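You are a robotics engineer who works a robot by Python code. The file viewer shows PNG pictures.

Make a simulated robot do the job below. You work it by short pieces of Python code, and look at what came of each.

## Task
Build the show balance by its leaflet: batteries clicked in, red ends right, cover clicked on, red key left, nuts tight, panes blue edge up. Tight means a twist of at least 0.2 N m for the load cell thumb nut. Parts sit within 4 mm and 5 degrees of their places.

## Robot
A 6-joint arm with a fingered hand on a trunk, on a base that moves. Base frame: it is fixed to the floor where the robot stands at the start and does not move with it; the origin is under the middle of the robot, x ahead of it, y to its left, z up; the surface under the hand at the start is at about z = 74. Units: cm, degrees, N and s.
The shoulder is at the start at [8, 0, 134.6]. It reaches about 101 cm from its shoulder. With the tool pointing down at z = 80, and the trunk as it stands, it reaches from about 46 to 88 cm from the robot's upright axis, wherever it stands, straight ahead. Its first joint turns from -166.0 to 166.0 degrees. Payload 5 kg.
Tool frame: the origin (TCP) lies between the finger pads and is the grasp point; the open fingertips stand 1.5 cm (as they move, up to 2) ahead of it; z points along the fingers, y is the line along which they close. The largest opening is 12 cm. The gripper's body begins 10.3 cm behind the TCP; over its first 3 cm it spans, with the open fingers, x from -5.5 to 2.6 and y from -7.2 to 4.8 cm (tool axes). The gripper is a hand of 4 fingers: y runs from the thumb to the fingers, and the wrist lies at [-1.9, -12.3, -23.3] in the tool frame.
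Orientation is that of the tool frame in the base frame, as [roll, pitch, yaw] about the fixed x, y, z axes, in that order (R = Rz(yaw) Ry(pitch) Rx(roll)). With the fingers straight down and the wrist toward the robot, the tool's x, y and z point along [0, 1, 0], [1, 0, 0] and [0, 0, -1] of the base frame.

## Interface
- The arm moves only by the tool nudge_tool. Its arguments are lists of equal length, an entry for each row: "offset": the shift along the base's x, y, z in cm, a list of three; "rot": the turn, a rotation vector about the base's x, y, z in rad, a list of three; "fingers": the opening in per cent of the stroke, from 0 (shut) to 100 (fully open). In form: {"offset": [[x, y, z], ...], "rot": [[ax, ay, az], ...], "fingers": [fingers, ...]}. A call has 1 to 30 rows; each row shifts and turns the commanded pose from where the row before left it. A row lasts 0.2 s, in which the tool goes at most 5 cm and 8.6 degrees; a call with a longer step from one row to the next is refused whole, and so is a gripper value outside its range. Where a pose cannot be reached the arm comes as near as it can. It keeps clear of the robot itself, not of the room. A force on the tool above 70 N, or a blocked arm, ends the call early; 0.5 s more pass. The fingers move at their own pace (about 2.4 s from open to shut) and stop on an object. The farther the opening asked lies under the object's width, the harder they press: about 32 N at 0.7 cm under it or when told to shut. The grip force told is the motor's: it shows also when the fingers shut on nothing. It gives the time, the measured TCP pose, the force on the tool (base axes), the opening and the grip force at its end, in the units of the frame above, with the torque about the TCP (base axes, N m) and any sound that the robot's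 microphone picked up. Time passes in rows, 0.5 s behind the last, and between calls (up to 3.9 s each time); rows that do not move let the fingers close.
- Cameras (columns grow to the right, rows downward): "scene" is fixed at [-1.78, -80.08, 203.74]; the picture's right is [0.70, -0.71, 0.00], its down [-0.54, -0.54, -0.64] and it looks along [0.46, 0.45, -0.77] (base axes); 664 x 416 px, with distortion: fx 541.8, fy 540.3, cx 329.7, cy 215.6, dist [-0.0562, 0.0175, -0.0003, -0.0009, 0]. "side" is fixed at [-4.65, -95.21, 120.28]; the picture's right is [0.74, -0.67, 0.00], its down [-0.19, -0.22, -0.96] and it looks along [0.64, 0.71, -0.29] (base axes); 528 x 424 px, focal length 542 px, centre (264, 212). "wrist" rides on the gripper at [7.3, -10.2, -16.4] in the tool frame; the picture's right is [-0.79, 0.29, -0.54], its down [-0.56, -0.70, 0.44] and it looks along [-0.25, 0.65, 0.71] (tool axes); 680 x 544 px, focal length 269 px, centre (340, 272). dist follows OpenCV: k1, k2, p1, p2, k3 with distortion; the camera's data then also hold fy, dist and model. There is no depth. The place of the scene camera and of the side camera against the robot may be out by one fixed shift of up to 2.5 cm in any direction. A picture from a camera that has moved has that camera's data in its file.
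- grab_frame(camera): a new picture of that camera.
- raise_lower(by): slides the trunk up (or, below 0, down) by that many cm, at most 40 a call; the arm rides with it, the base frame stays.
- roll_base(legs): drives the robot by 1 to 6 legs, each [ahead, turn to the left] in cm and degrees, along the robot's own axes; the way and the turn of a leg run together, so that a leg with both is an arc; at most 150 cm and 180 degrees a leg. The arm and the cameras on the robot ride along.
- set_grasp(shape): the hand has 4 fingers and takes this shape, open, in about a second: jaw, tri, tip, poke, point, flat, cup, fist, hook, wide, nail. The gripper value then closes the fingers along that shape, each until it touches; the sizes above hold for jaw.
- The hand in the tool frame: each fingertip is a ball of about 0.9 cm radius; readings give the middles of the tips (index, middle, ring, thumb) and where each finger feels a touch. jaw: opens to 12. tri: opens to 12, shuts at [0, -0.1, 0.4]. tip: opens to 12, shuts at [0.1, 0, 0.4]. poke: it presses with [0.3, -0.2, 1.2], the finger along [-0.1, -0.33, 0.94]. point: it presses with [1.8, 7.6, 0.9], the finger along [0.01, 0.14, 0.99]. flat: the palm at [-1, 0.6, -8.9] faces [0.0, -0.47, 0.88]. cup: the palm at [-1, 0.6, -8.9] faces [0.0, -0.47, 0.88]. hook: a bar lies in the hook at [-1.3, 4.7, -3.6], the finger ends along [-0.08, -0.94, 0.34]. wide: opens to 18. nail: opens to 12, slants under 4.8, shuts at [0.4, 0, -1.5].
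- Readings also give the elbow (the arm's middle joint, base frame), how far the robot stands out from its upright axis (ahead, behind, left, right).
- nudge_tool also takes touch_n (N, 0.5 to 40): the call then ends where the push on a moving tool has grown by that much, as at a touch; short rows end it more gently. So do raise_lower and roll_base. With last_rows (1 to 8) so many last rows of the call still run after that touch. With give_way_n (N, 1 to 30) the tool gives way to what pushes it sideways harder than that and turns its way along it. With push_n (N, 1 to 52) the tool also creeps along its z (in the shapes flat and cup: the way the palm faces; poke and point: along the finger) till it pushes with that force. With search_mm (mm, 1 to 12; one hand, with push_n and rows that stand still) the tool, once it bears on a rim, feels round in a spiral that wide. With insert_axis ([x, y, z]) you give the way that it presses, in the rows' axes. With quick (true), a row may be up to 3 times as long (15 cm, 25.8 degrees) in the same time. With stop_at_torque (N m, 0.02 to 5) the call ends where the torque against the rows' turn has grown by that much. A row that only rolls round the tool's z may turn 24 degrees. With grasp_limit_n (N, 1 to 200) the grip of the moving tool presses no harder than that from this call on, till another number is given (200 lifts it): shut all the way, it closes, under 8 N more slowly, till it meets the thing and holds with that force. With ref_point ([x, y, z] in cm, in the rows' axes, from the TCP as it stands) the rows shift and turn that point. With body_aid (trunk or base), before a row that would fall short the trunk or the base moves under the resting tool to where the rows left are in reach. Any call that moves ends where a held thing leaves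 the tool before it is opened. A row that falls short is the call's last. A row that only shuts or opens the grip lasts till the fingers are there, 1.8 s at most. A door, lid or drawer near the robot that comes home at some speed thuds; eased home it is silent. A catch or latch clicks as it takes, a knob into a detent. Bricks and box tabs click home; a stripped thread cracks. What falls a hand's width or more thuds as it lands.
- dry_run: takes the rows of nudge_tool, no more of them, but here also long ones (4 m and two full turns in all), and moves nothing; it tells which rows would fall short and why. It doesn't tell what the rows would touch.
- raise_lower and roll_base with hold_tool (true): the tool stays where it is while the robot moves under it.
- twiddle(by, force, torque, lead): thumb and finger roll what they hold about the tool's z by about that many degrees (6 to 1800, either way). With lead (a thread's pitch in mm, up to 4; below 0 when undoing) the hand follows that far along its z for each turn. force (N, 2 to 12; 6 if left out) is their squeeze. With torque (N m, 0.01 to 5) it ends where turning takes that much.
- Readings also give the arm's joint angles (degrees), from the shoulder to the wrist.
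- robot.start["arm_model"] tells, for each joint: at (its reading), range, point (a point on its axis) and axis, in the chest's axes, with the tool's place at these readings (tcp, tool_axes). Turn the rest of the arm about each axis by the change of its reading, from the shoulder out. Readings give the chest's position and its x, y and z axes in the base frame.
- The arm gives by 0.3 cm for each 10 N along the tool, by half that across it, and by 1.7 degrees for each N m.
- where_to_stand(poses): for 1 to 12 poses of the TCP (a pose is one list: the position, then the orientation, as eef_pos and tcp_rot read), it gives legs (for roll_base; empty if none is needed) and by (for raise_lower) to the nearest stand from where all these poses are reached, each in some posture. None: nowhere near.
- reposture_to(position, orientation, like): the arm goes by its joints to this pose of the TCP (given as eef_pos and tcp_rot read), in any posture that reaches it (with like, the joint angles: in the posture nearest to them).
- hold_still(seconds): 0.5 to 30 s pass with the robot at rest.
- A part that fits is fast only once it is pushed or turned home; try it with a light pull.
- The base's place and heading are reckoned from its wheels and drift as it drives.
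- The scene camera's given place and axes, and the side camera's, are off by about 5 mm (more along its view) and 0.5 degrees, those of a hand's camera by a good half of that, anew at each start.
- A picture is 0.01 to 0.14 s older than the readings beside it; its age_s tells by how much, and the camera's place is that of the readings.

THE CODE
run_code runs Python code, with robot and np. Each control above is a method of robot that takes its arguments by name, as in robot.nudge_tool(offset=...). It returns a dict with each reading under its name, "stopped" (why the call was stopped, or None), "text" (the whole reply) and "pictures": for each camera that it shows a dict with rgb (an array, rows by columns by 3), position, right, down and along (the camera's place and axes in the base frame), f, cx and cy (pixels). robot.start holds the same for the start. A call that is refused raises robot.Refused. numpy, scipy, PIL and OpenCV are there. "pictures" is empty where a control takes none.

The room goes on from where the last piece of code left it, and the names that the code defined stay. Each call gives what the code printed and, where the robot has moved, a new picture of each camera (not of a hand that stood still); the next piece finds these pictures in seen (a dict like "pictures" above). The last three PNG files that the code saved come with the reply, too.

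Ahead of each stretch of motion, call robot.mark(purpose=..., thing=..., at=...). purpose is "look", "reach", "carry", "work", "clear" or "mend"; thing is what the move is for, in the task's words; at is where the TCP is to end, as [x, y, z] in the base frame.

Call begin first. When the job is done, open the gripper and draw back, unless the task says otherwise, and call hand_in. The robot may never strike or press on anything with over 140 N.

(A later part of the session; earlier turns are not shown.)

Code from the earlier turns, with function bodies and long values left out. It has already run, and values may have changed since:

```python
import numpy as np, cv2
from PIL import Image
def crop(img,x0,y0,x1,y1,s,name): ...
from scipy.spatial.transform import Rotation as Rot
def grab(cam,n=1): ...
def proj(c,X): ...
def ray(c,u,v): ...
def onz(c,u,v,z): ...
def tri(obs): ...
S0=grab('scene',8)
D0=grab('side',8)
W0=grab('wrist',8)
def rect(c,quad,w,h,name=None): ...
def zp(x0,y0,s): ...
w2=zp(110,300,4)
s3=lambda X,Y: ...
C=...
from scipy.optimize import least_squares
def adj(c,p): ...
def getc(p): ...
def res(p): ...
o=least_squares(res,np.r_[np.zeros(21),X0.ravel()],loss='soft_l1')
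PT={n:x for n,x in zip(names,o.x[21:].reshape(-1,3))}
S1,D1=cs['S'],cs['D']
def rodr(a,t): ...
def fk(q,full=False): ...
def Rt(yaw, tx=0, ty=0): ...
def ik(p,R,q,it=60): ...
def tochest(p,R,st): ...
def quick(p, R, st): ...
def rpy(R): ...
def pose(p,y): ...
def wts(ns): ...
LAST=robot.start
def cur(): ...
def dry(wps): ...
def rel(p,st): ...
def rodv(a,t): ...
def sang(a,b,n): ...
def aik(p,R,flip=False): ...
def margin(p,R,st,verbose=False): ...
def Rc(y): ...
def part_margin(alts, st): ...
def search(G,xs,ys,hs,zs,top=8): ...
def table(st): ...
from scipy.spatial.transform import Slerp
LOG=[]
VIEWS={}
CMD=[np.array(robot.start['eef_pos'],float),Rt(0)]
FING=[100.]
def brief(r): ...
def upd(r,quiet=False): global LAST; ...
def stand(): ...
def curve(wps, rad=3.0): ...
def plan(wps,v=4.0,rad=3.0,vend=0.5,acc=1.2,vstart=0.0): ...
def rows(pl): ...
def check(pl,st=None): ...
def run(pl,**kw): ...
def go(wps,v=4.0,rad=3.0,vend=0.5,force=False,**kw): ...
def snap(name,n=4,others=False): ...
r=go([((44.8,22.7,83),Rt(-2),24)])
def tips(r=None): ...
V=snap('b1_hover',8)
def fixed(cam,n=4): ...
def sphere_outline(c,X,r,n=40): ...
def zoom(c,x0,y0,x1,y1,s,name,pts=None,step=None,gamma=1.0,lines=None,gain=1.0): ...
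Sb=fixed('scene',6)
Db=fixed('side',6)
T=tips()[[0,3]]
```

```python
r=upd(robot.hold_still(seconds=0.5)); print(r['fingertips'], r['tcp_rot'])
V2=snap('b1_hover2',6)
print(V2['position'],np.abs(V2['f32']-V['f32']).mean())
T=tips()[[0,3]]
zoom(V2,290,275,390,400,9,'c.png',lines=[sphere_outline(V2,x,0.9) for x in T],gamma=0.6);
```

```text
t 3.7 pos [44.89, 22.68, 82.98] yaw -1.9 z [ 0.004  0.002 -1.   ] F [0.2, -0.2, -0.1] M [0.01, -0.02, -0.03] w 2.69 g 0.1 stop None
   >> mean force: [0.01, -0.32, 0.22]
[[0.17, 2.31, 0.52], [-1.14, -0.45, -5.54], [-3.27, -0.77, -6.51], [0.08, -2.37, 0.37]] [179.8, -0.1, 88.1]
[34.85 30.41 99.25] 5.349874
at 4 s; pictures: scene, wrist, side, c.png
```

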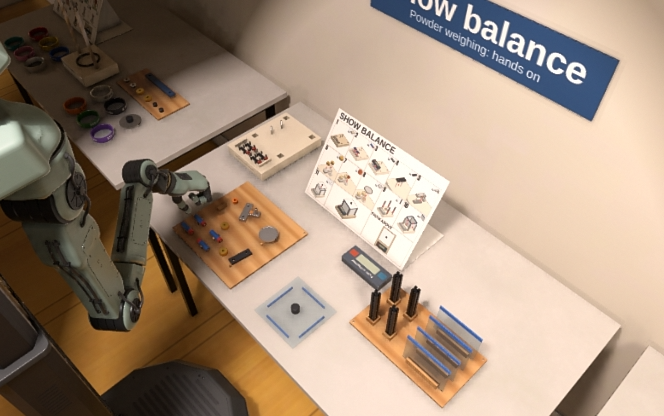

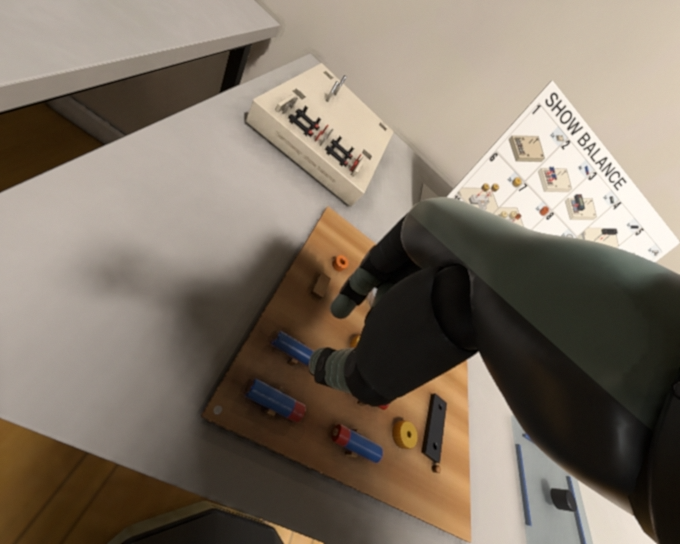

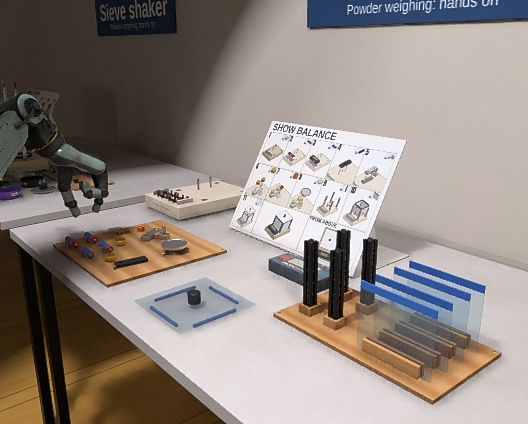

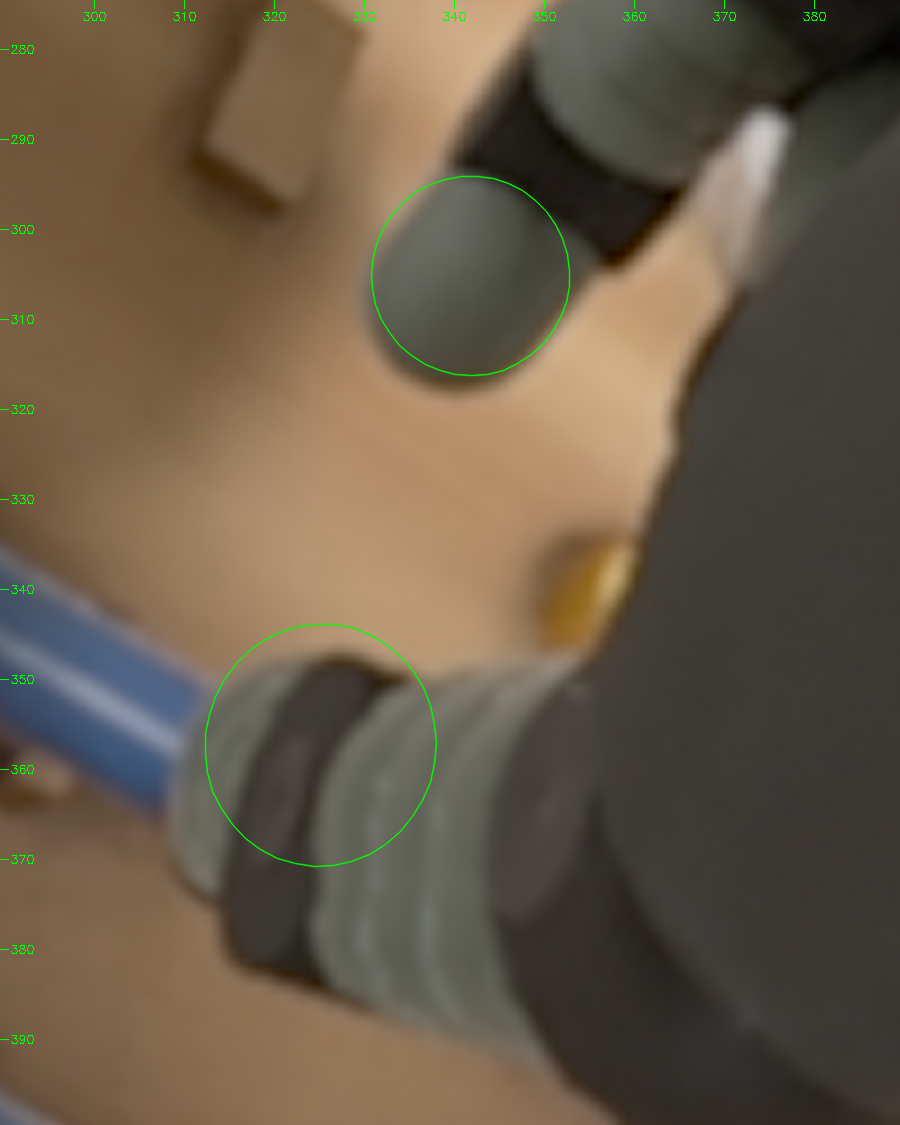

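```python
from scipy.ndimage import map_coordinates, gaussian_filter
def Rz(d):
    c,s=np.cos(np.radians(d)),np.sin(np.radians(d));return np.array([[c,-s,0],[s,c,0],[0,0,1.]])
def seg(a,b,n=None,m=0.12):
    a=np.array(a,float);b=np.array(b,float);n=n or max(int(np.linalg.norm(b-a)/0.5),3)
    t=np.linspace(m,1-m,n)[:,None];return a+(b-a)*t
def circ(c,r,n=24,a0=0,a1=360,u=(1,0,0),v=(0,1,0)):
    t=np.radians(np.linspace(a0,a1,n))[:,None];return np.array(c,float)+r*(np.cos(t)*np.array(u)+np.sin(t)*np.array(v))
def rectl(cx,cy,z,lx,ly,n=None,m=0.12,sides='NLFR'):
    P={'N':((-1,-1),(-1,1)),'L':((-1,1),(1,1)),'F':((1,1),(1,-1)),'R':((1,-1),(-1,-1))}
    return [seg([cx+P[s][0][0]*lx/2,cy+P[s][0][1]*ly/2,z],[cx+P[s][1][0]*lx/2,cy+P[s][1][1]*ly/2,z],n,m) for s in sides]
def xf(Ls,o,yaw): 
    R=Rz(yaw); return [L@R.T+np.array(o) for L in Ls]
HANDPOLY=np.array([[680,262],[590,232],[520,222],[440,190],[405,200],[360,255],[322,300],[300,360],[315,392],[380,412],[470,362],[520,440],[600,505],[680,544]],np.int32)
def findedges(c,Ls,w=2.5,thr=4.0,mask=None,pol=None,chan=None):
    img=c.get('f32',c['rgb']).astype(np.float32); H,W=img.shape[:2]
    out=[];k=0; s=np.arange(-w-1,w+1.01,0.25)
    for li,L in enumerate(Ls):
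        p=proj(c,L); t=np.gradient(p,axis=0); t/=np.linalg.norm(t,axis=1)[:,None]+1e-9; n=np.stack([-t[:,1],t[:,0]],1)
        zc=(L-c['position'])@c['along']
        for j in range(len(L)):
            if zc[j]<1 or not(4<p[j,0]<W-5 and 4<p[j,1]<H-5): continue
            if mask is not None and mask[int(p[j,1]),int(p[j,0])]: continue
            q=p[j]+s[:,None,None]*n[j]+np.array([-0.7,0,0.7])[None,:,None]*t[j]
            pr=np.stack([map_coordinates(img[:,:,ch],[q[...,1],q[...,0]],order=1).mean(1) for ch in range(3)],1)
            g=(pr[4:]-pr[:-4]); g=np.linalg.norm(g,axis=1)/1.732 if chan is None else np.abs(g@np.array(chan)); ss=s[2:-2]
            i=int(np.argmax(g))
            if i<2 or i>len(g)-3 or g[i]<thr: continue
            lo=max(i-4,0);hi=min(i+5,len(g)); ww=np.clip(g[lo:hi]-0.7*g[i],0,None); d=(ww*ss[lo:hi]).sum()/ww.sum()
            out.append((k+j,*n[j],n[j]@p[j]+d,li))
        k+=len(L)
    return np.array(out).reshape(-1,5)
def eres(c,Ls,ob):
    if len(ob)==0: return np.zeros(0)
    p=proj(c,np.vstack(Ls)[ob[:,0].astype(int)]); return (p*ob[:,1:3]).sum(1)-ob[:,3]
def polymask(polys,shape=(544,680)):
    m=np.zeros(shape,np.uint8)
    for P_ in polys: cv2.fillPoly(m,[np.array(P_,np.int32)],1)
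    return m
HM=polymask([HANDPOLY])
HE=np.zeros(6)
def wcam(v,he=None,dp=None):
    he=HE if he is None else he; p,R=v['tcp']; c=dict(v)
    Rr=R@Rot.from_rotvec(he[3:]).as_matrix()@R.T; pos=v['position']+R@he[:3]
    if dp is not None:
        Rd=Rot.from_rotvec(dp[3:]).as_matrix(); pos=p+Rd@(pos-p)+dp[:3]; Rr=Rd@Rr
    c['position']=pos
    for k in('right','down','along'): c[k]=Rr@v[k]
    return c
# base: origin = middle of the four sockets, on the top face
def m_base(p,parts='ek'):
    x,y,z,yaw,xn,xf_,w,pitch,ks=p; Ls=[]
    if 'e' in parts: Ls+=rectl((xn+xf_)/2,0,0,xf_-xn,w,n=24,m=0.06)
    if 'k' in parts:
        for a in(-1,1):
            for b in(-1,1): Ls+=rectl(a*pitch/2,b*pitch/2,0,ks,ks,n=3,m=0.3)
    return xf(Ls,[x,y,z],yaw)
def m_tray(p):
    x,y,z,yaw,lx,ly=p; return xf(rectl(0,0,0,lx,ly,n=24,m=0.05,sides='LFR'),[x,y,z],yaw)
pb=np.array([87.04,31.6,78.23,-2.4,-16.9,9.1,18.9,14,1.4]); pt=np.array([51.4,11.85,74.8,-2.2,28.6,29.9])
Sb['tcp']=None
zoom(wcam(V2),235,50,405,220,6,'a.png',lines=m_base(pb))
zoom(wcam(W0),185,140,355,310,6,'b.png',lines=m_base(pb))
zoom(Sb,215,100,335,190,9,'c.png',lines=m_base(pb));
```

```text
at 4 s; pictures: a.png, b.png, c.png
```

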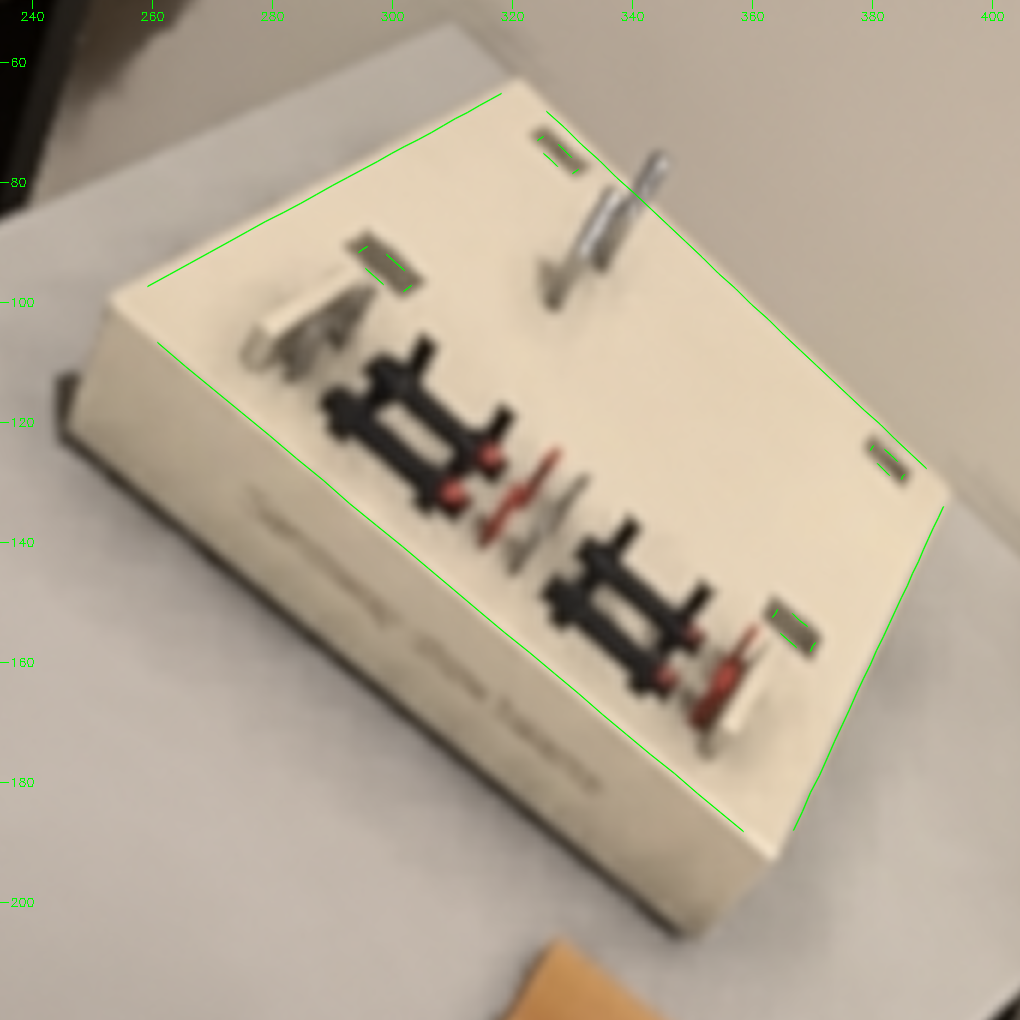

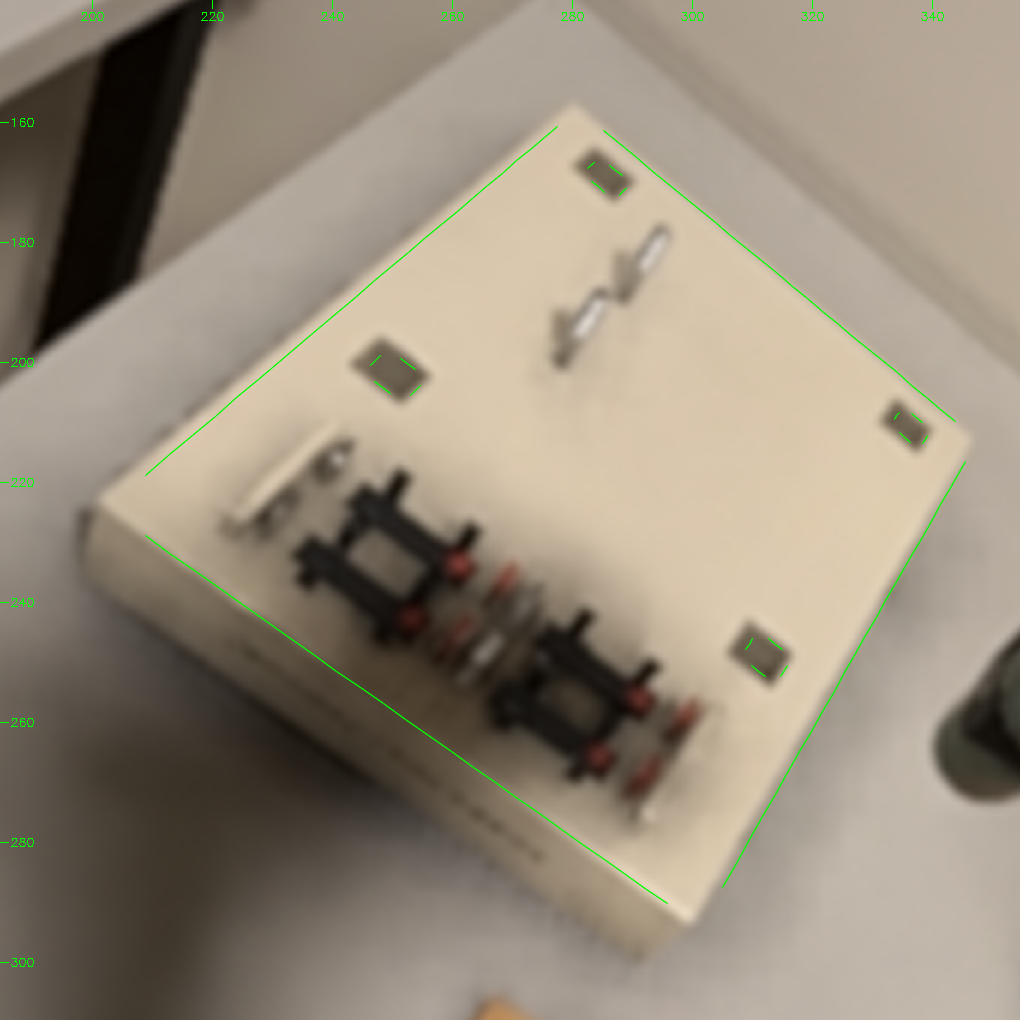

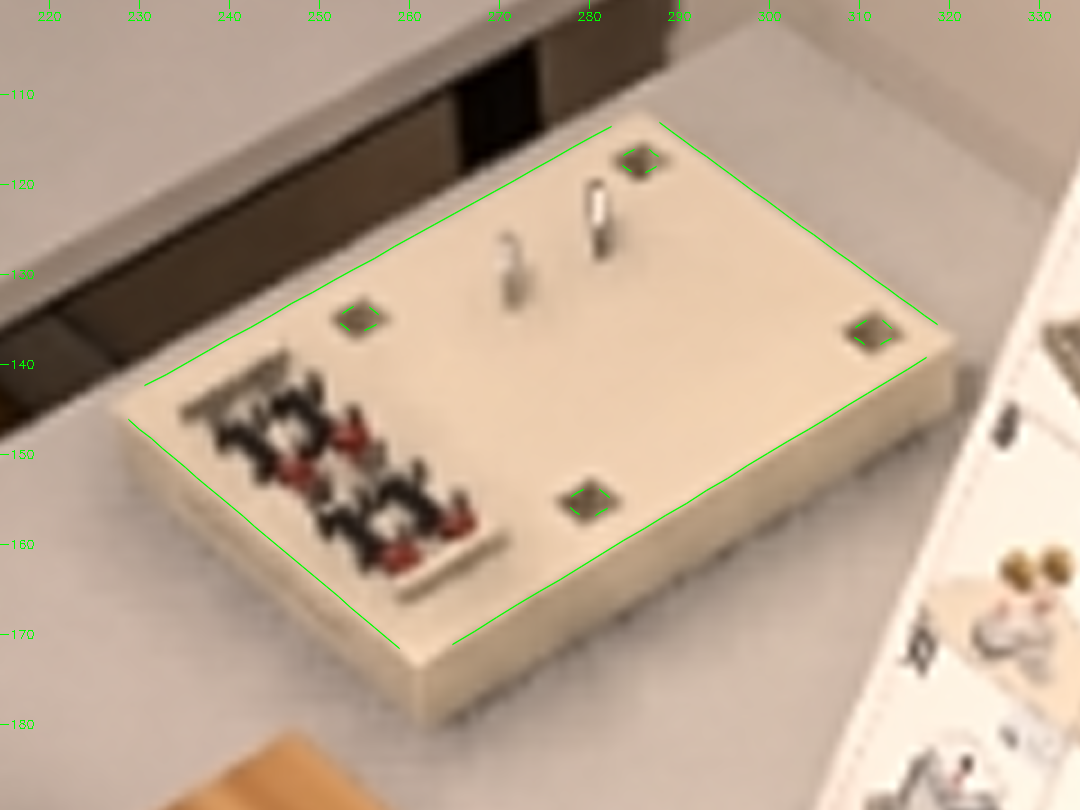

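```python
def socks(p):
    return {n:np.array(p[:3])+Rz(p[3])@np.array([a*p[7]/2,b*p[7]/2,0]) for n,a,b in(('kFL',1,1),('kFR',1,-1),('kNR',-1,-1),('kNL',-1,1))}
def blob(c,poly3,dil=3,dark=True):
    img=c.get('f32',c['rgb']).astype(np.float32)[:,:,1]; q=proj(c,poly3)
    if q.min()<6 or q[:,0].max()>img.shape[1]-6 or q[:,1].max()>img.shape[0]-6: return None
    m=np.zeros(img.shape,np.uint8); cv2.fillPoly(m,[np.round(q*16).astype(np.int32)],1,shift=4)
    K=lambda r:cv2.getStructuringElement(cv2.MORPH_ELLIPSE,(2*r+1,2*r+1))
    m1=cv2.dilate(m,K(dil)); ring=cv2.dilate(m,K(dil+1))-m1
    bg=np.median(img[ring>0]); fg=np.percentile(img[m>0],20 if dark else 80)
    if abs(bg-fg)<12 or np.std(img[ring>0])>0.22*abs(bg-fg): return None
    wgt=np.clip(((bg-img)/(bg-fg)-0.2)/0.6,0,1)*m1; ys,xs=np.nonzero(wgt); ww=wgt[ys,xs]
    if not 0.6<ww.sum()/max(cv2.contourArea(q.astype(np.float32)),1)<1.6: return None
    cen=np.array([(xs*ww).sum(),(ys*ww).sum()])/ww.sum()
    M=cv2.moments(q.astype(np.float32)); return cen-(np.array([M['m10'],M['m01']])/M['m00']-proj(c,poly3.mean(0))[0])
def sockobs(c,p,mask=None):
    o={}
    for n,x in socks(p).items():
        sq=x+np.array([[1,1,0],[1,-1,0],[-1,-1,0],[-1,1,0]])*0.75@Rz(p[3]).T
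        u=proj(c,x)[0]
        if (x-c['position'])@c['along']<2 or not(0<u[0]<c['rgb'].shape[1] and 0<u[1]<c['rgb'].shape[0]): continue
        if mask is not None and mask[int(u[1]),int(u[0])]: continue
        b=blob(c,sq)
        if b is not None: o[n]=b
    return o
VIEWS['b1_hover']=V2; VIEWS.pop('b1_hover2',None)
a_=zp(240,55,7);b_=zp(195,310,8);c_=zp(320,380,7)
OBS={n:{({'W':'w0'}.get(k,k)):v for k,v in C[n].items()} for n in C if n[0] not in 'bk' or n=='blue'}
for n,uv in dict(studF=a_(733,146),studN=a_(679,188),tFL=a_(616,1052),tNL=b_(50,845),nut2=c_(626,380),spF=c_(845,185),spN=c_(805,463),tNR=c_(1057,1133),orange=zp(180,170,4)(651,366)).items(): OBS[n]['b1_hover']=uv
OBS['screw']={'w0':w2(89,911),'b1_hover':b_(183,797)}; PT['screw']=np.array([38.5,26.3,74.85])
FIX={'S':dict(S0,f32=Sb['f32'],rgb=Sb['rgb']),'D':dict(D0,f32=Db['f32'],rgb=Db['rgb'])}
FP=np.r_[o.x[0:12],o.x[18:21]]; DP={}; EOB={}; KOB={}
def camof(k,he=None,fp=None,dp=None):
    fp=FP if fp is None else fp
    if k=='S': return adj(FIX['S'],fp[0:6]+np.r_[fp[12:15],0,0,0])
    if k=='D': return adj(FIX['D'],fp[6:12]+np.r_[fp[12:15],0,0,0])
    return wcam(VIEWS[k],he,DP.get(k) if dp is None else dp)
def observe(k,w=2.5):
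    c=camof(k); mk=None if k in FIX else VIEWS[k].get('mask',HM)
    EOB[k]=findedges(c,m_base(pb,'e'),w=w,thr=3,mask=mk); KOB[k]=sockobs(c,pb,mk)
def BA(vs,verbose=True,extra=None):
    global HE,FP,pb
    ns=[n for n in OBS if sum(k in vs or k in FIX for k in OBS[n])>=2]
    x0=np.r_[HE,FP,pb[:8],np.concatenate([DP.get(k,np.zeros(6)) for k in vs]),np.concatenate([PT[n] for n in ns])]
    def un(x): return x[:6],x[6:21],np.r_[x[21:29],1.5],x[29:29+6*len(vs)].reshape(-1,6),x[29+6*len(vs):].reshape(-1,3)
    def f(x,det=False):
        he,fp,b,dp,X=un(x); r=[he[:3]/0.2,he[3:]/0.004,fp[0:3]/0.4,fp[3:6]/0.007,fp[6:9]/0.4,fp[9:12]/0.007,fp[12:]/1.2,(dp/np.array([.04,.04,.04,.0012,.0012,.0012])).ravel()]
        Ls=m_base(b,'e'); sk=socks(b); D={}
        for k in list(FIX)+list(vs):
            c=camof(k,he,fp,dp[vs.index(k)] if k in vs else None)
            e=eres(c,Ls,EOB[k]) if k in EOB else np.zeros(0); r.append(e/0.9)
            ks=[proj(c,sk[n])[0]-uv for n,uv in KOB.get(k,{}).items()]; r+= [a/0.15 for a in ks]
            ii=[i for i,n in enumerate(ns) if k in OBS[n]]
            pp=(proj(c,X[ii])-np.array([OBS[ns[i]][k] for i in ii])) if ii else np.zeros((0,2)); r.append(pp.ravel()/0.4)
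            D[k]=(len(e),np.round(np.median(np.abs(e)),2) if len(e) else 0,np.round(ks,2).tolist(),np.round(np.sqrt((pp**2).mean()),2) if ii else 0)
        if extra: r.append(extra(he,b,dict(zip(ns,X))))
        return D if det else np.concatenate(r)
    s=least_squares(f,x0,loss='soft_l1',f_scale=1.0,x_scale='jac',max_nfev=40)
    he,fp,b,dp,X=un(s.x); HE,FP,pb=he,fp,b
    for k,d_ in zip(vs,dp): DP[k]=d_
    for n,x in zip(ns,X): PT[n]=x
    sd=np.sqrt(np.diag(np.linalg.pinv(s.jac.T@s.jac)))
    if verbose:
        print('HE',HE[:3].round(3),np.degrees(HE[3:]).round(2),'sd',sd[:3].round(3),np.degrees(sd[3:6]).round(2)); print('base',pb.round(3),'sd',sd[21:25].round(3))
        for k,v in f(s.x,True).items(): print(' ',k,v,(DP[k][:3].round(2),np.degrees(DP[k][3:]).round(2)) if k in DP else '')
for it in range(2):
    for k in['S','D','w0','b1_hover']: observe(k)
    BA(['w0','b1_hover'],verbose=it==1)
for n in ['tFL','tNL','tNR','tFR','screw','nut1','nut2','spF','spN','studN','studF','orange']: print(n,PT[n].round(2))
def m_bat(p,c):
    x,y,z,yaw,r,L=p; o=np.array([x,y,z]); a=Rz(yaw)@np.array([0,-1.,0])   # a points to the red end
    v=c['position']-o; v-=a*(v@a); dd=np.linalg.norm(v); v/=dd; s=np.cross(a,v); cs_=r/dd; sn=np.sqrt(1-cs_**2)
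    Ls=[seg(o-a*L/2+r*(k*sn*s+cs_*v),o+a*L/2+r*(k*sn*s+cs_*v),10,0.08) for k in(1,-1)]
    for e in(-1,1):
        cen=o+e*a*L/2; facing=(c['position']-cen)@(e*a)>0
        Ls.append(circ(cen,r,9,-65,65,-v if facing else v,s))
    Ls.append(circ(o+a*(L/2-1.1),r,7,-55,55,v,s))
    return Ls
def fit(model,p0,cams,sig,w=(3,2,1.5),thr=4,masks=None,verbose=True,sel=None):
    p=np.array(p0,float); p0=p.copy(); sig=np.array(sig,float); free=sig>0
    for ww in w:
        obs=[findedges(c,model(p,c),ww,thr,None if masks is None else masks[i]) for i,c in enumerate(cams)]
        if sel is not None: obs=[o_[np.isin(o_[:,4],sel[i])] if sel[i] is not None else o_ for i,o_ in enumerate(obs)]
        def f(x):
            q=p.copy();q[free]=x
            return np.concatenate([eres(c,model(q,c),o_)/0.4 for c,o_ in zip(cams,obs)]+[((q-p0)[free])/sig[free]])
        s=least_squares(f,p[free],loss='soft_l1',x_scale='jac'); p[free]=s.x
    sd=np.zeros(len(p)); sd[free]=np.sqrt(np.diag(np.linalg.pinv(s.jac.T@s.jac)))
    if verbose: print('fit',p.round(3),'sd',sd.round(3),'n',[len(o_) for o_ in obs],'med',[float(np.round(np.median(np.abs(eres(c,model(p,c),o_))),2)) if len(o_) else None for c,o_ in zip(cams,obs)])
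    return p
cw0,cw1,cS,cD=camof('w0'),camof('b1_hover'),camof('S'),camof('D')
BAT={}
for n,p0 in dict(b1=[44.8,22.7,76,-2],b2=[40.3,22.85,76,-2],b3=[44.45,14.2,76,-2],b4=[40,14.4,76,178]).items():
    BAT[n]=fit(m_bat,p0+[0.72,5.0],[cw0,cw1,cS,cD],[.3,.3,.3,4,.1,.2],masks=[None,HM,None,None])
zoom(cw1,230,310,400,480,6,'a.png',lines=sum([m_bat(BAT[n],cw1) for n in BAT],[]),gamma=0.6)
zoom(cw0,140,430,310,544,6,'b.png',lines=sum([m_bat(BAT[n],cw0) for n in BAT],[]),gamma=0.6)
zoom(cD,50,220,125,265,13,'c.png',lines=sum([m_bat(BAT[n],cD) for n in BAT],[]),gamma=0.6);
```

```text
HE [-0.027  0.023 -0.018] [ 0.29 -0.26 -0.09] sd [0.201 0.2   0.2  ] [0.1  0.12 0.18]
base [ 86.866  31.633  78.053  -2.566 -16.94    8.985  19.01   13.936   1.5  ] sd [0.266 0.266 0.234 0.189]
  S (90, np.float64(0.15), [[-0.04, -0.13], [-0.03, -0.03], [-0.18, -0.4]], np.float64(0.22)) 
  D (75, np.float64(0.16), [], np.float64(0.18)) 
  w0 (87, np.float64(0.13), [[0.04, 0.05], [0.05, -0.05], [-0.06, -0.07], [-0.05, 0.0]], np.float64(0.18)) (array([0.01, 0.01, 0.01]), array([-0.05,  0.  , -0.02]))
  b1_hover (96, np.float64(0.12), [[-0.18, 0.03], [0.01, -0.11], [-0.12, -0.1]], np.float64(0.29)) (array([-0.01, -0.01, -0.01]), array([0.03, 0.02, 0.03]))
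tFL [66.01 26.27 74.99]
tNL [37.38 27.32 74.93]
tNR [36.35 -2.41 75.03]
tFR [64.96 -3.5  74.97]
screw [38.05 26.53 75.35]
nut1 [48.8  15.79 76.33]
nut2 [42.52  8.36 76.35]
spF [47.11  3.5  76.  ]
spN [42.79  4.14 75.89]
studN [84.99 35.38 81.46]
studF [89.39 35.2  81.43]
orange [57.43 21.62 76.18]
fit [44.66  22.564 76.147 -2.616  0.738  4.702] sd [0.009 0.012 0.023 0.449 0.008 0.024] n [41, 20, 41, 31] med [0.4, 0.45, 0.08, 0.31]
fit [40.091 22.746 76.19  -2.288  0.742  4.746] sd [0.006 0.011 0.022 0.244 0.005 0.022] n [42, 38, 41, 29] med [0.27, 0.31, 0.27, 0.37]
fit [44.344 14.198 76.259 -2.454  0.691  4.777] sd [0.01  0.028 0.023 0.404 0.009 0.059] n [35, 0, 44, 45] med [0.36, None, 0.11, 0.25]
fit [ 39.789  14.255  76.176 177.62    0.682   4.816] sd [0.008 0.016 0.02  0.321 0.008 0.024] n [13, 40, 36, 45] med [0.31, 0.24, 0.21, 0.44]
at 4 s; pictures: a.png, b.png, c.png
```

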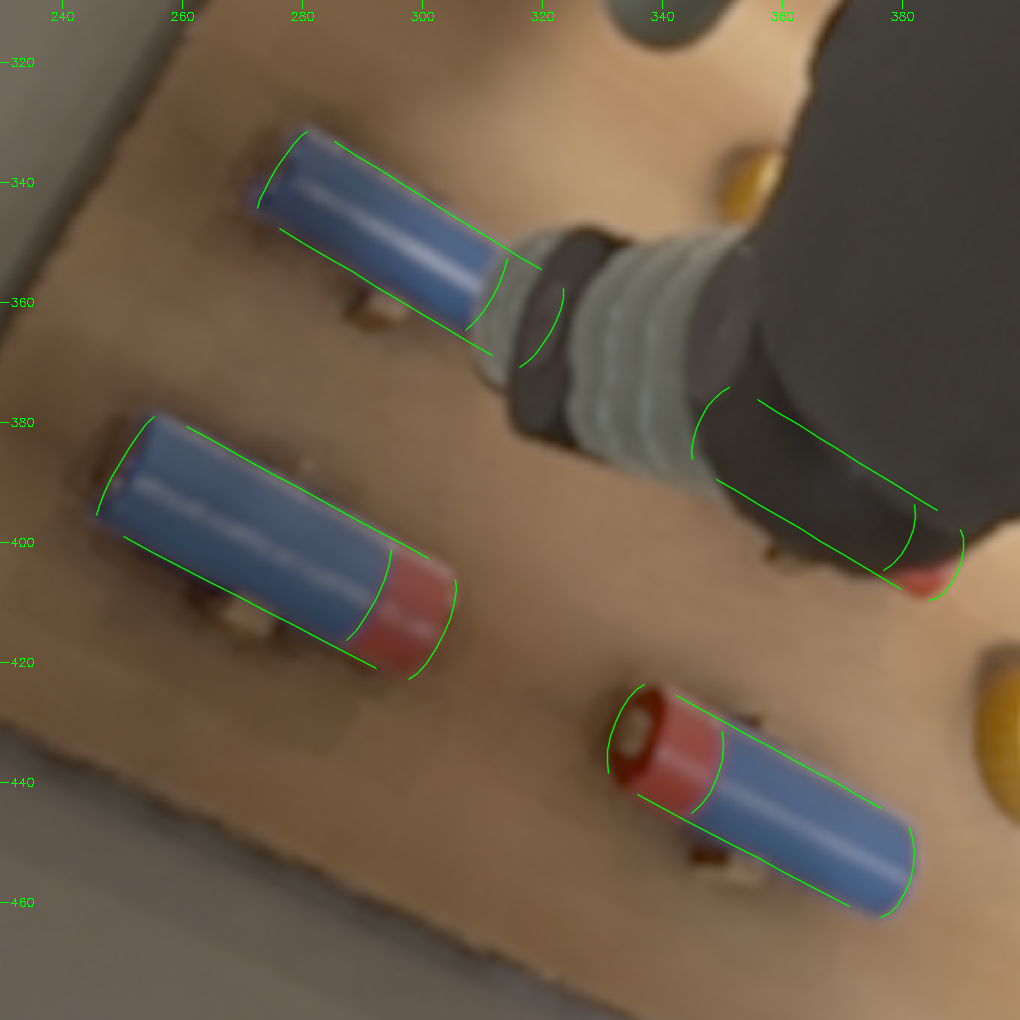

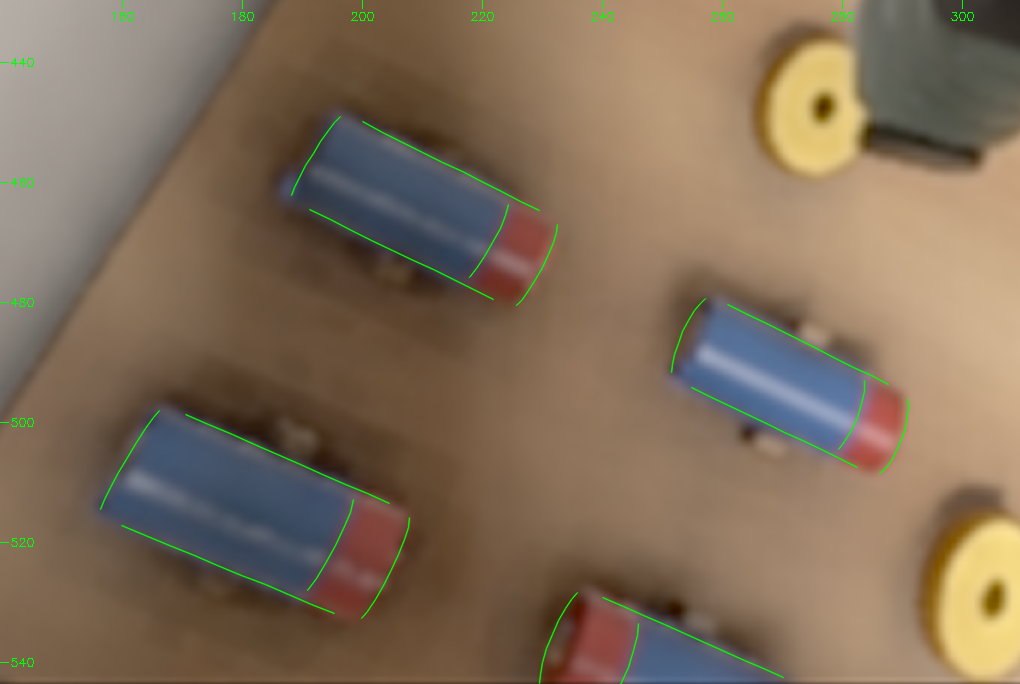

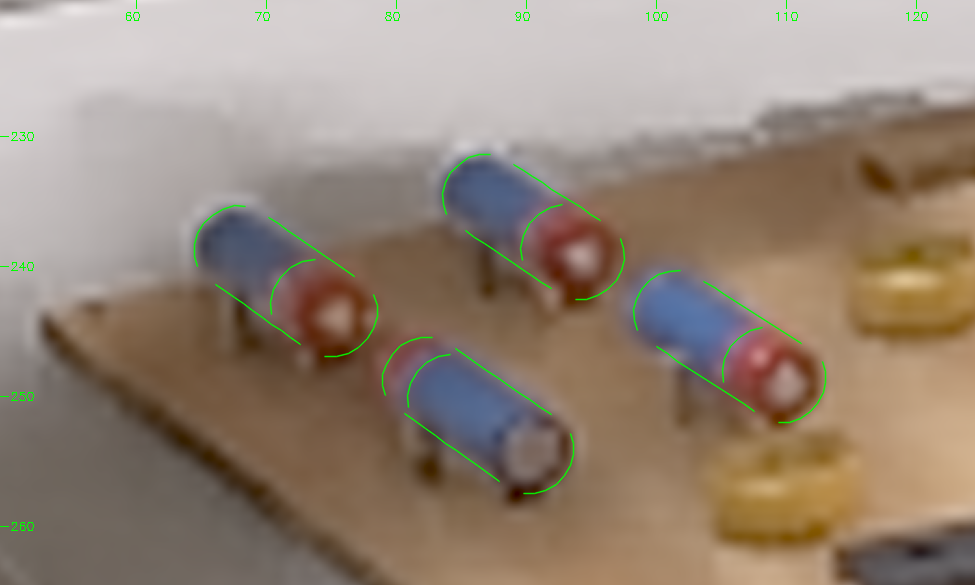

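```python
print(tri([(cw1,294.3,360.3),(cw0,205.2,474.3)]),tri([(cw1,271.3,411.7),(cw0,175.3,526.8)]))
print(tri([(cw0,268,503.6),(cS,213,237.8)]))
def still(n=2,f=None,**kw):
    f=FING[0] if f is None else f
    r=upd(robot.nudge_tool(offset=[[0,0,0]]*n,rot=[[0,0,0]]*n,fingers=[float(f)]*n,**kw)); FING[0]=f; return r
def go(wps,v=4.0,rad=3.0,vend=0.5,force=False,tail=0,ftail=None,**kw):
    pl=plan(wps,v,rad,vend)
    pl+= [(pl[-1][0],pl[-1][1],pl[-1][2] if ftail is None else ftail)]*tail
    if not check(pl) and not force: raise RuntimeError('not in reach')
    return run(pl,**kw)
r=go([((44.66,22.4,80),Rt(-2.4),24),((44.66,22.4,77.1),Rt(-2.4),24)],v=2,tail=1)
V=snap('b1_low')
c=wcam(V); T=tips()[[0,3]]; print(r['fingertips'],T.round(2))
Db=grab('side',4); cD=dict(camof('D'),f32=Db['f32'])
zoom(c,280,270,400,400,8,'a.png',lines=m_bat(BAT['b1'],c)+[sphere_outline(c,x,0.9) for x in T],gamma=0.6)
zoom(cD,55,205,125,265,13,'b.png',lines=m_bat(BAT['b1'],cD)+[sphere_outline(cD,x,0.9) for x in T],gamma=0.6);
```

```text
(array([43.69408061, 22.635233  , 76.22166693]), [array([-0.1, -0. ]), array([0. , 0.1])]) (array([39.17281081, 22.93148161, 76.51860033]), [array([-0.2, -0.2]), array([0.1, 0.2])])
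(array([43.35788618, 14.19639499, 76.24268083]), [array([-0.3,  0.3]), array([ 0.1, -0.1])])
rows 6 min margin 10.8 at 4; every row is in reach
t 5.4 pos [44.56, 22.28, 76.91] yaw -2.4 z [ 0.004  0.002 -1.   ] F [0.6, -0.3, 1.5] M [0.01, 0.01, -0.03] w 2.87 g 0.1 stop None
   >> touch: [-, -, -, [0.54, -3.05, 1.05]]
   >> joints allow a turn about the tool's z of: [60.0, -130.0]
[[0.17, 2.31, 0.52], [-1.14, -0.45, -5.54], [-3.27, -0.77, -6.51], [0.02, -2.3, 0.33]] [[46.88 22.35 76.4 ]
 [42.26 22.4  76.57]]
at 5 s; pictures: scene, wrist, side, a.png, b.png
```

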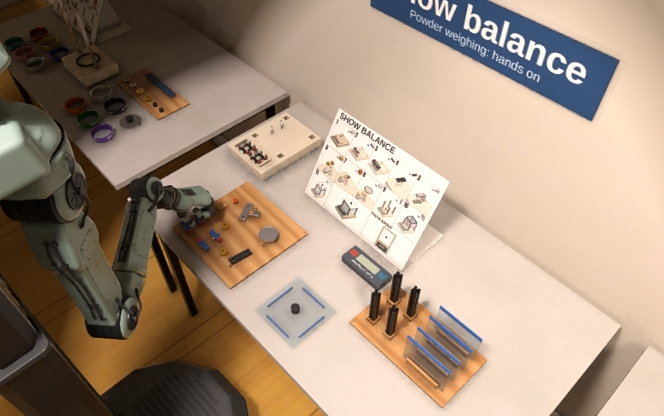

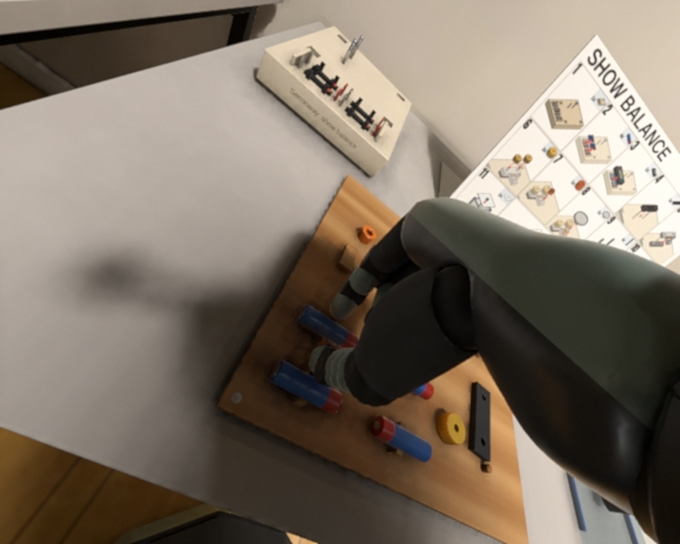

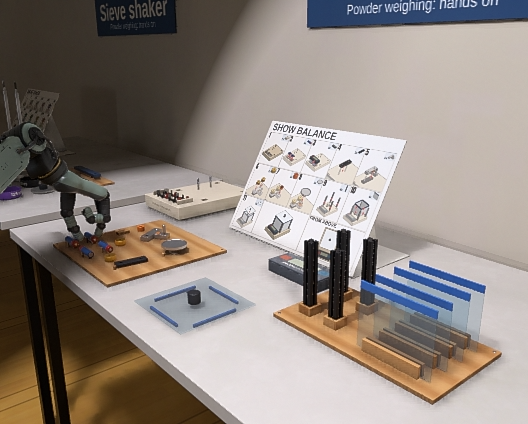

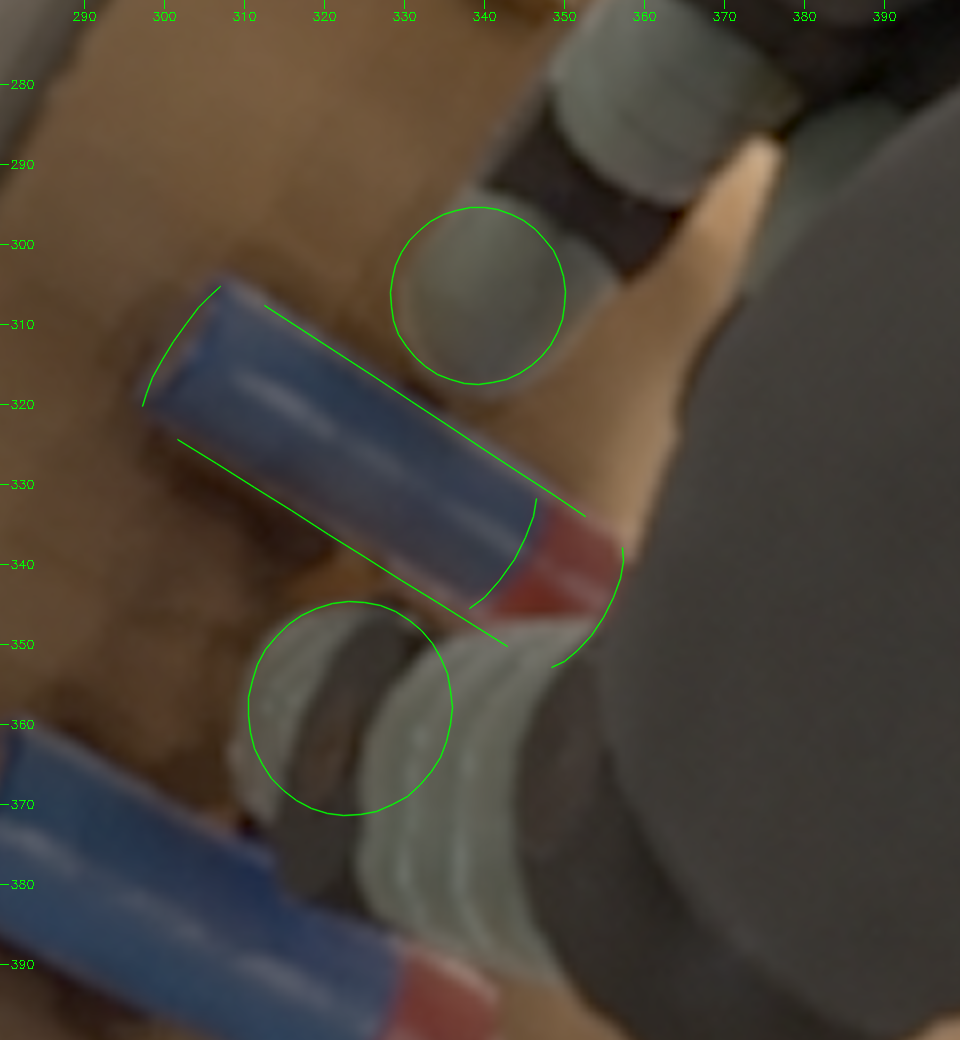

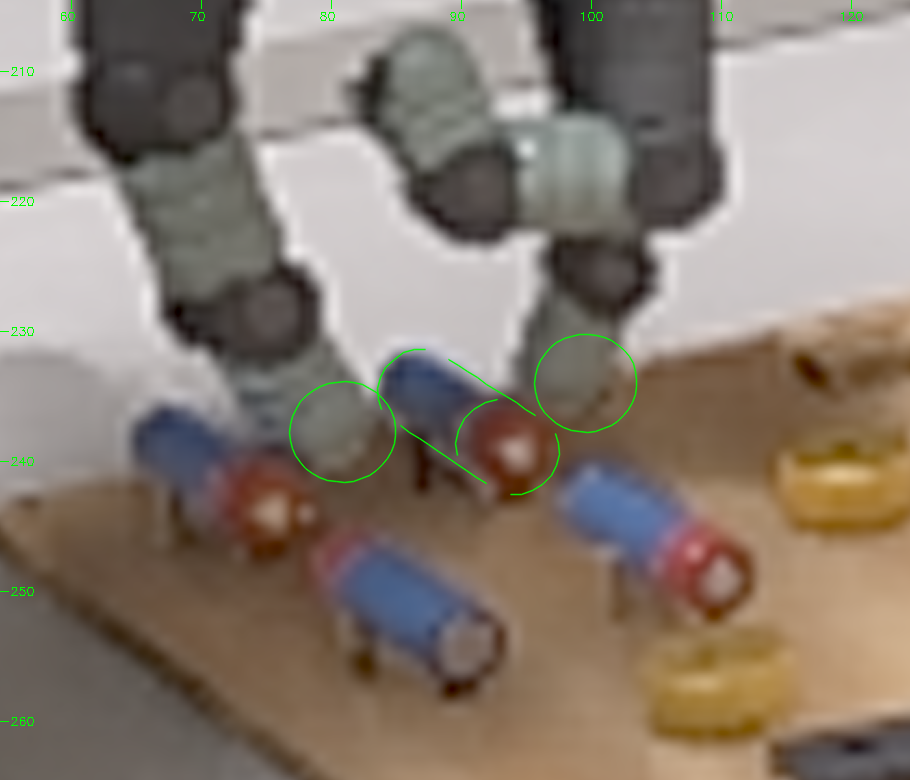

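```python
TIPOBS=[(tips()[0],'D',(98.3,233.7),0.5),(tips()[0],'b1_low',(340.3,307.0),1.0)]
ZPRI={'tray':(74.62,0.1)}
def BA(vs,verbose=True,fixcams=False):
    global HE,FP,pb
    ns=[n for n in OBS if sum(k in vs or k in FIX for k in OBS[n])>=2]
    x0=np.r_[HE,FP,pb[:8],np.concatenate([DP.get(k,np.zeros(6)) for k in vs]),np.concatenate([PT[n] for n in ns])]
    def un(x): return x[:6],x[6:21],np.r_[x[21:29],1.5],x[29:29+6*len(vs)].reshape(-1,6),x[29+6*len(vs):].reshape(-1,3)
    II={k:[i for i,n in enumerate(ns) if k in OBS[n]] for k in list(FIX)+list(vs)}
    UV={k:np.array([OBS[ns[i]][k] for i in II[k]]) for k in II}
    it=[ns.index(n) for n in('tFL','tNL','tNR','tFR')]
    def f(x,det=False):
        he,fp,b,dp,X=un(x); r=[he[:3]/0.3,he[3:]/0.004,fp[0:3]/0.4,fp[3:6]/0.007,fp[6:9]/0.4,fp[9:12]/0.007,fp[12:]/1.2,(dp/np.array([.04,.04,.04,.0012,.0012,.0012])).ravel()]
        Ls=m_base(b,'e'); sk=socks(b); D={}
        for k in list(FIX)+list(vs):
            c=camof(k,he,fp,dp[vs.index(k)] if k in vs else None)
            e=eres(c,Ls,EOB[k]) if k in EOB else np.zeros(0); r.append(e/0.9)
            ks=[proj(c,sk[n])[0]-uv for n,uv in KOB.get(k,{}).items()]; r+= [a/0.15 for a in ks]
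            ii=II[k]
            pp=(proj(c,X[ii])-UV[k]) if ii else np.zeros((0,2)); r.append(pp.ravel()/0.4)
            tt=[(proj(c,P_)[0]-uv)/sg for P_,kk,uv,sg in TIPOBS if kk==k]; r+=tt
            if det: D[k]=(len(e),float(np.round(np.median(np.abs(e)),2)) if len(e) else 0,np.round(ks,2).tolist(),float(np.round(np.sqrt((pp**2).mean()),2)) if ii else 0,np.round(tt,1).tolist())
        if 'tray' in ZPRI: r.append([(X[it,2].mean()-ZPRI['tray'][0])/ZPRI['tray'][1]])
        if 'base' in ZPRI: r.append([(b[2]-ZPRI['base'][0])/ZPRI['base'][1]])
        r.append((X[it,2]-X[it,2].mean())/0.02)
        return D if det else np.concatenate(r)
    s=least_squares(f,x0,loss='soft_l1',f_scale=1.5,x_scale='jac',max_nfev=30)
    he,fp,b,dp,X=un(s.x); HE,FP,pb=he,fp,b
    for k,d_ in zip(vs,dp): DP[k]=d_
    for n,x in zip(ns,X): PT[n]=x
    sd=np.sqrt(np.diag(np.linalg.pinv(s.jac.T@s.jac)))
    if verbose:
        print('HE',HE[:3].round(3),np.degrees(HE[3:]).round(2),'sd',sd[:3].round(3),np.degrees(sd[3:6]).round(2)); print('base',pb.round(3),'sd',sd[21:25].round(3))
        for k,v in f(s.x,True).items(): print(' ',k,v,(DP[k][:3].round(2),np.degrees(DP[k][3:]).round(2)) if k in DP else '')
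observe('b1_low'); BA(['w0','b1_hover','b1_low'])
def refit_bats(vs,names=None):
    cams=[camof(k) for k in vs]+[camof('S'),camof('D')]
    for n in names or BAT:
        BAT[n]=fit(m_bat,BAT[n],cams,[.3,.3,.3,4,0,0],masks=[None if k=='w0' else HM for k in vs]+[None,None])
sh=pb[:3]-np.array([86.866,31.633,78.053]); print(sh)
for n in BAT: BAT[n][:3]+=sh; BAT[n][4:]=[0.72,4.8]
refit_bats(['w0','b1_hover','b1_low'])
for n in ['tFL','tNL','nut1','nut2','spF','spN','studN','studF','orange']: print(n,PT[n].round(2))
print(tri([(camof('b1_hover'),294.3,360.3),(camof('w0'),205.2,474.3)]))
```

```text
HE [-0.076  0.25   0.266] [ 0.29 -0.25 -0.13] sd [0.1   0.102 0.119] [0.07 0.09 0.17]
base [ 87.069  31.598  77.805  -2.6   -16.927   8.96   19.007  13.937   1.5  ] sd [0.143 0.151 0.109 0.177]
  S (90, 0.16, [[-0.04, -0.16], [-0.07, -0.05], [-0.22, -0.44]], 0.22, []) 
  D (75, 0.16, [], 0.17, [[0.4, -1.1]]) 
  w0 (87, 0.17, [[0.07, 0.04], [0.1, -0.03], [-0.05, -0.05], [-0.07, -0.02]], 0.19, []) (array([0.  , 0.  , 0.01]), array([-0.04, -0.01, -0.06]))
  b1_hover (96, 0.15, [[-0.13, 0.07], [0.02, -0.1], [-0.17, -0.12]], 0.29, []) (array([-0.  , -0.01,  0.  ]), array([ 0.05, -0.  ,  0.01]))
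  b1_low (95, 0.14, [[-0.24, -0.18]], 0, [[-0.1, 0.2]]) (array([ 0.  ,  0.01, -0.02]), array([-0.02,  0.04,  0.06]))
[ 0.20251361 -0.03450255 -0.24847403]
fit [44.887 22.551 75.894 -3.011  0.72   4.8  ] sd [0.01  0.011 0.022 0.459 0.    0.   ] n [42, 21, 8, 42, 32] med [0.49, 0.55, 0.69, 0.07, 0.24]
fit [40.325 22.724 75.954 -2.244  0.72   4.8  ] sd [0.006 0.011 0.021 0.235 0.    0.   ] n [42, 38, 19, 40, 29] med [0.31, 0.28, 0.7, 0.25, 0.31]
fit [44.581 14.202 75.969 -2.329  0.72   4.8  ] sd [0.008 0.015 0.017 0.331 0.    0.   ] n [37, 0, 13, 42, 42] med [0.3, None, 0.3, 0.17, 0.33]
fit [ 40.026  14.233  75.951 177.727   0.72    4.8  ] sd [0.007 0.015 0.018 0.28  0.    0.   ] n [13, 40, 39, 36, 43] med [0.35, 0.51, 0.58, 0.16, 0.44]
tFL [66.24 26.24 74.73]
tNL [37.62 27.28 74.72]
nut1 [49.02 15.77 76.07]
nut2 [42.75  8.33 76.09]
spF [47.35  3.48 75.74]
spN [43.02  4.13 75.63]
studN [85.21 35.35 81.2 ]
studF [89.6  35.17 81.18]
orange [57.65 21.59 75.93]
(array([43.92292773, 22.60440412, 75.96747567]), [array([-0.1, -0.1]), array([0. , 0.1])])
at 5 s; pictures: none, as the robot has not moved
```

```python
def corr(p,R=None,f=None,n=2,tail=1,**kw):
    # small closed-loop step: shift the command by (target - measured)
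    pm,Rm=cur(); d=np.array(p,float)-pm; dr=np.zeros(3) if R is None else Rot.from_matrix(R@Rm.T).as_rotvec()
    f=FING[0] if f is None else f
    pl=[(CMD[0]+d*(k+1)/n,Rot.from_rotvec(dr*(k+1)/n).as_matrix()@CMD[1],f) for k in range(n)]
    return run(pl+[pl[-1]]*tail,**kw)
def grip(f=0,lim=20,n=1,**kw):
    r=still(n,f,grasp_limit_n=lim,**kw); print(r['fingertips']); return r
robot.mark(purpose='reach',thing='first battery',at=[44.87,21.3,76.8])
corr([44.87,21.28,76.8],tail=0)
r=grip(0,15,2)
V=snap('b1_grip'); c=wcam(V); T=tips()[[0,3]]; print(T.round(2))
zoom(c,270,270,390,400,8,'a.png',lines=m_bat(BAT['b1'],c)+[sphere_outline(c,x,0.9) for x in T],gamma=0.6);
```

```text
t 6.3 pos [44.89, 21.3, 76.94] yaw -2.4 z [ 0.004  0.002 -1.   ] F [-0.1, 0.3, 0.5] M [0.01, 0.03, 0.0] w 2.85 g 0.0 stop None
   >> joints allow a turn about the tool's z of: [60.0, -130.0]
t 7.8 pos [44.92, 21.32, 77.04] yaw -2.4 z [ 0.005  0.002 -1.   ] F [0.2, -1.2, 4.0] M [0.0, 0.01, 0.0] w 0.89 g 4.7 stop None
   >> mean force: [0.24, 0.16, 0.71]
   >> touch: [[0.19, 0.37, 0.76], -, -, [0.04, -0.31, 0.83]]
   >> joints allow a turn about the tool's z of: [60.0, -130.0]
[[0.33, 0.85, 0.36], [-1.09, -0.44, -6.0], [-3.34, -0.74, -6.87], [0.05, -0.86, 0.21]]
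[[45.78 21.61 76.69]
 [44.06 21.41 76.83]]
at 8 s; pictures: scene, wrist, side, a.png
```

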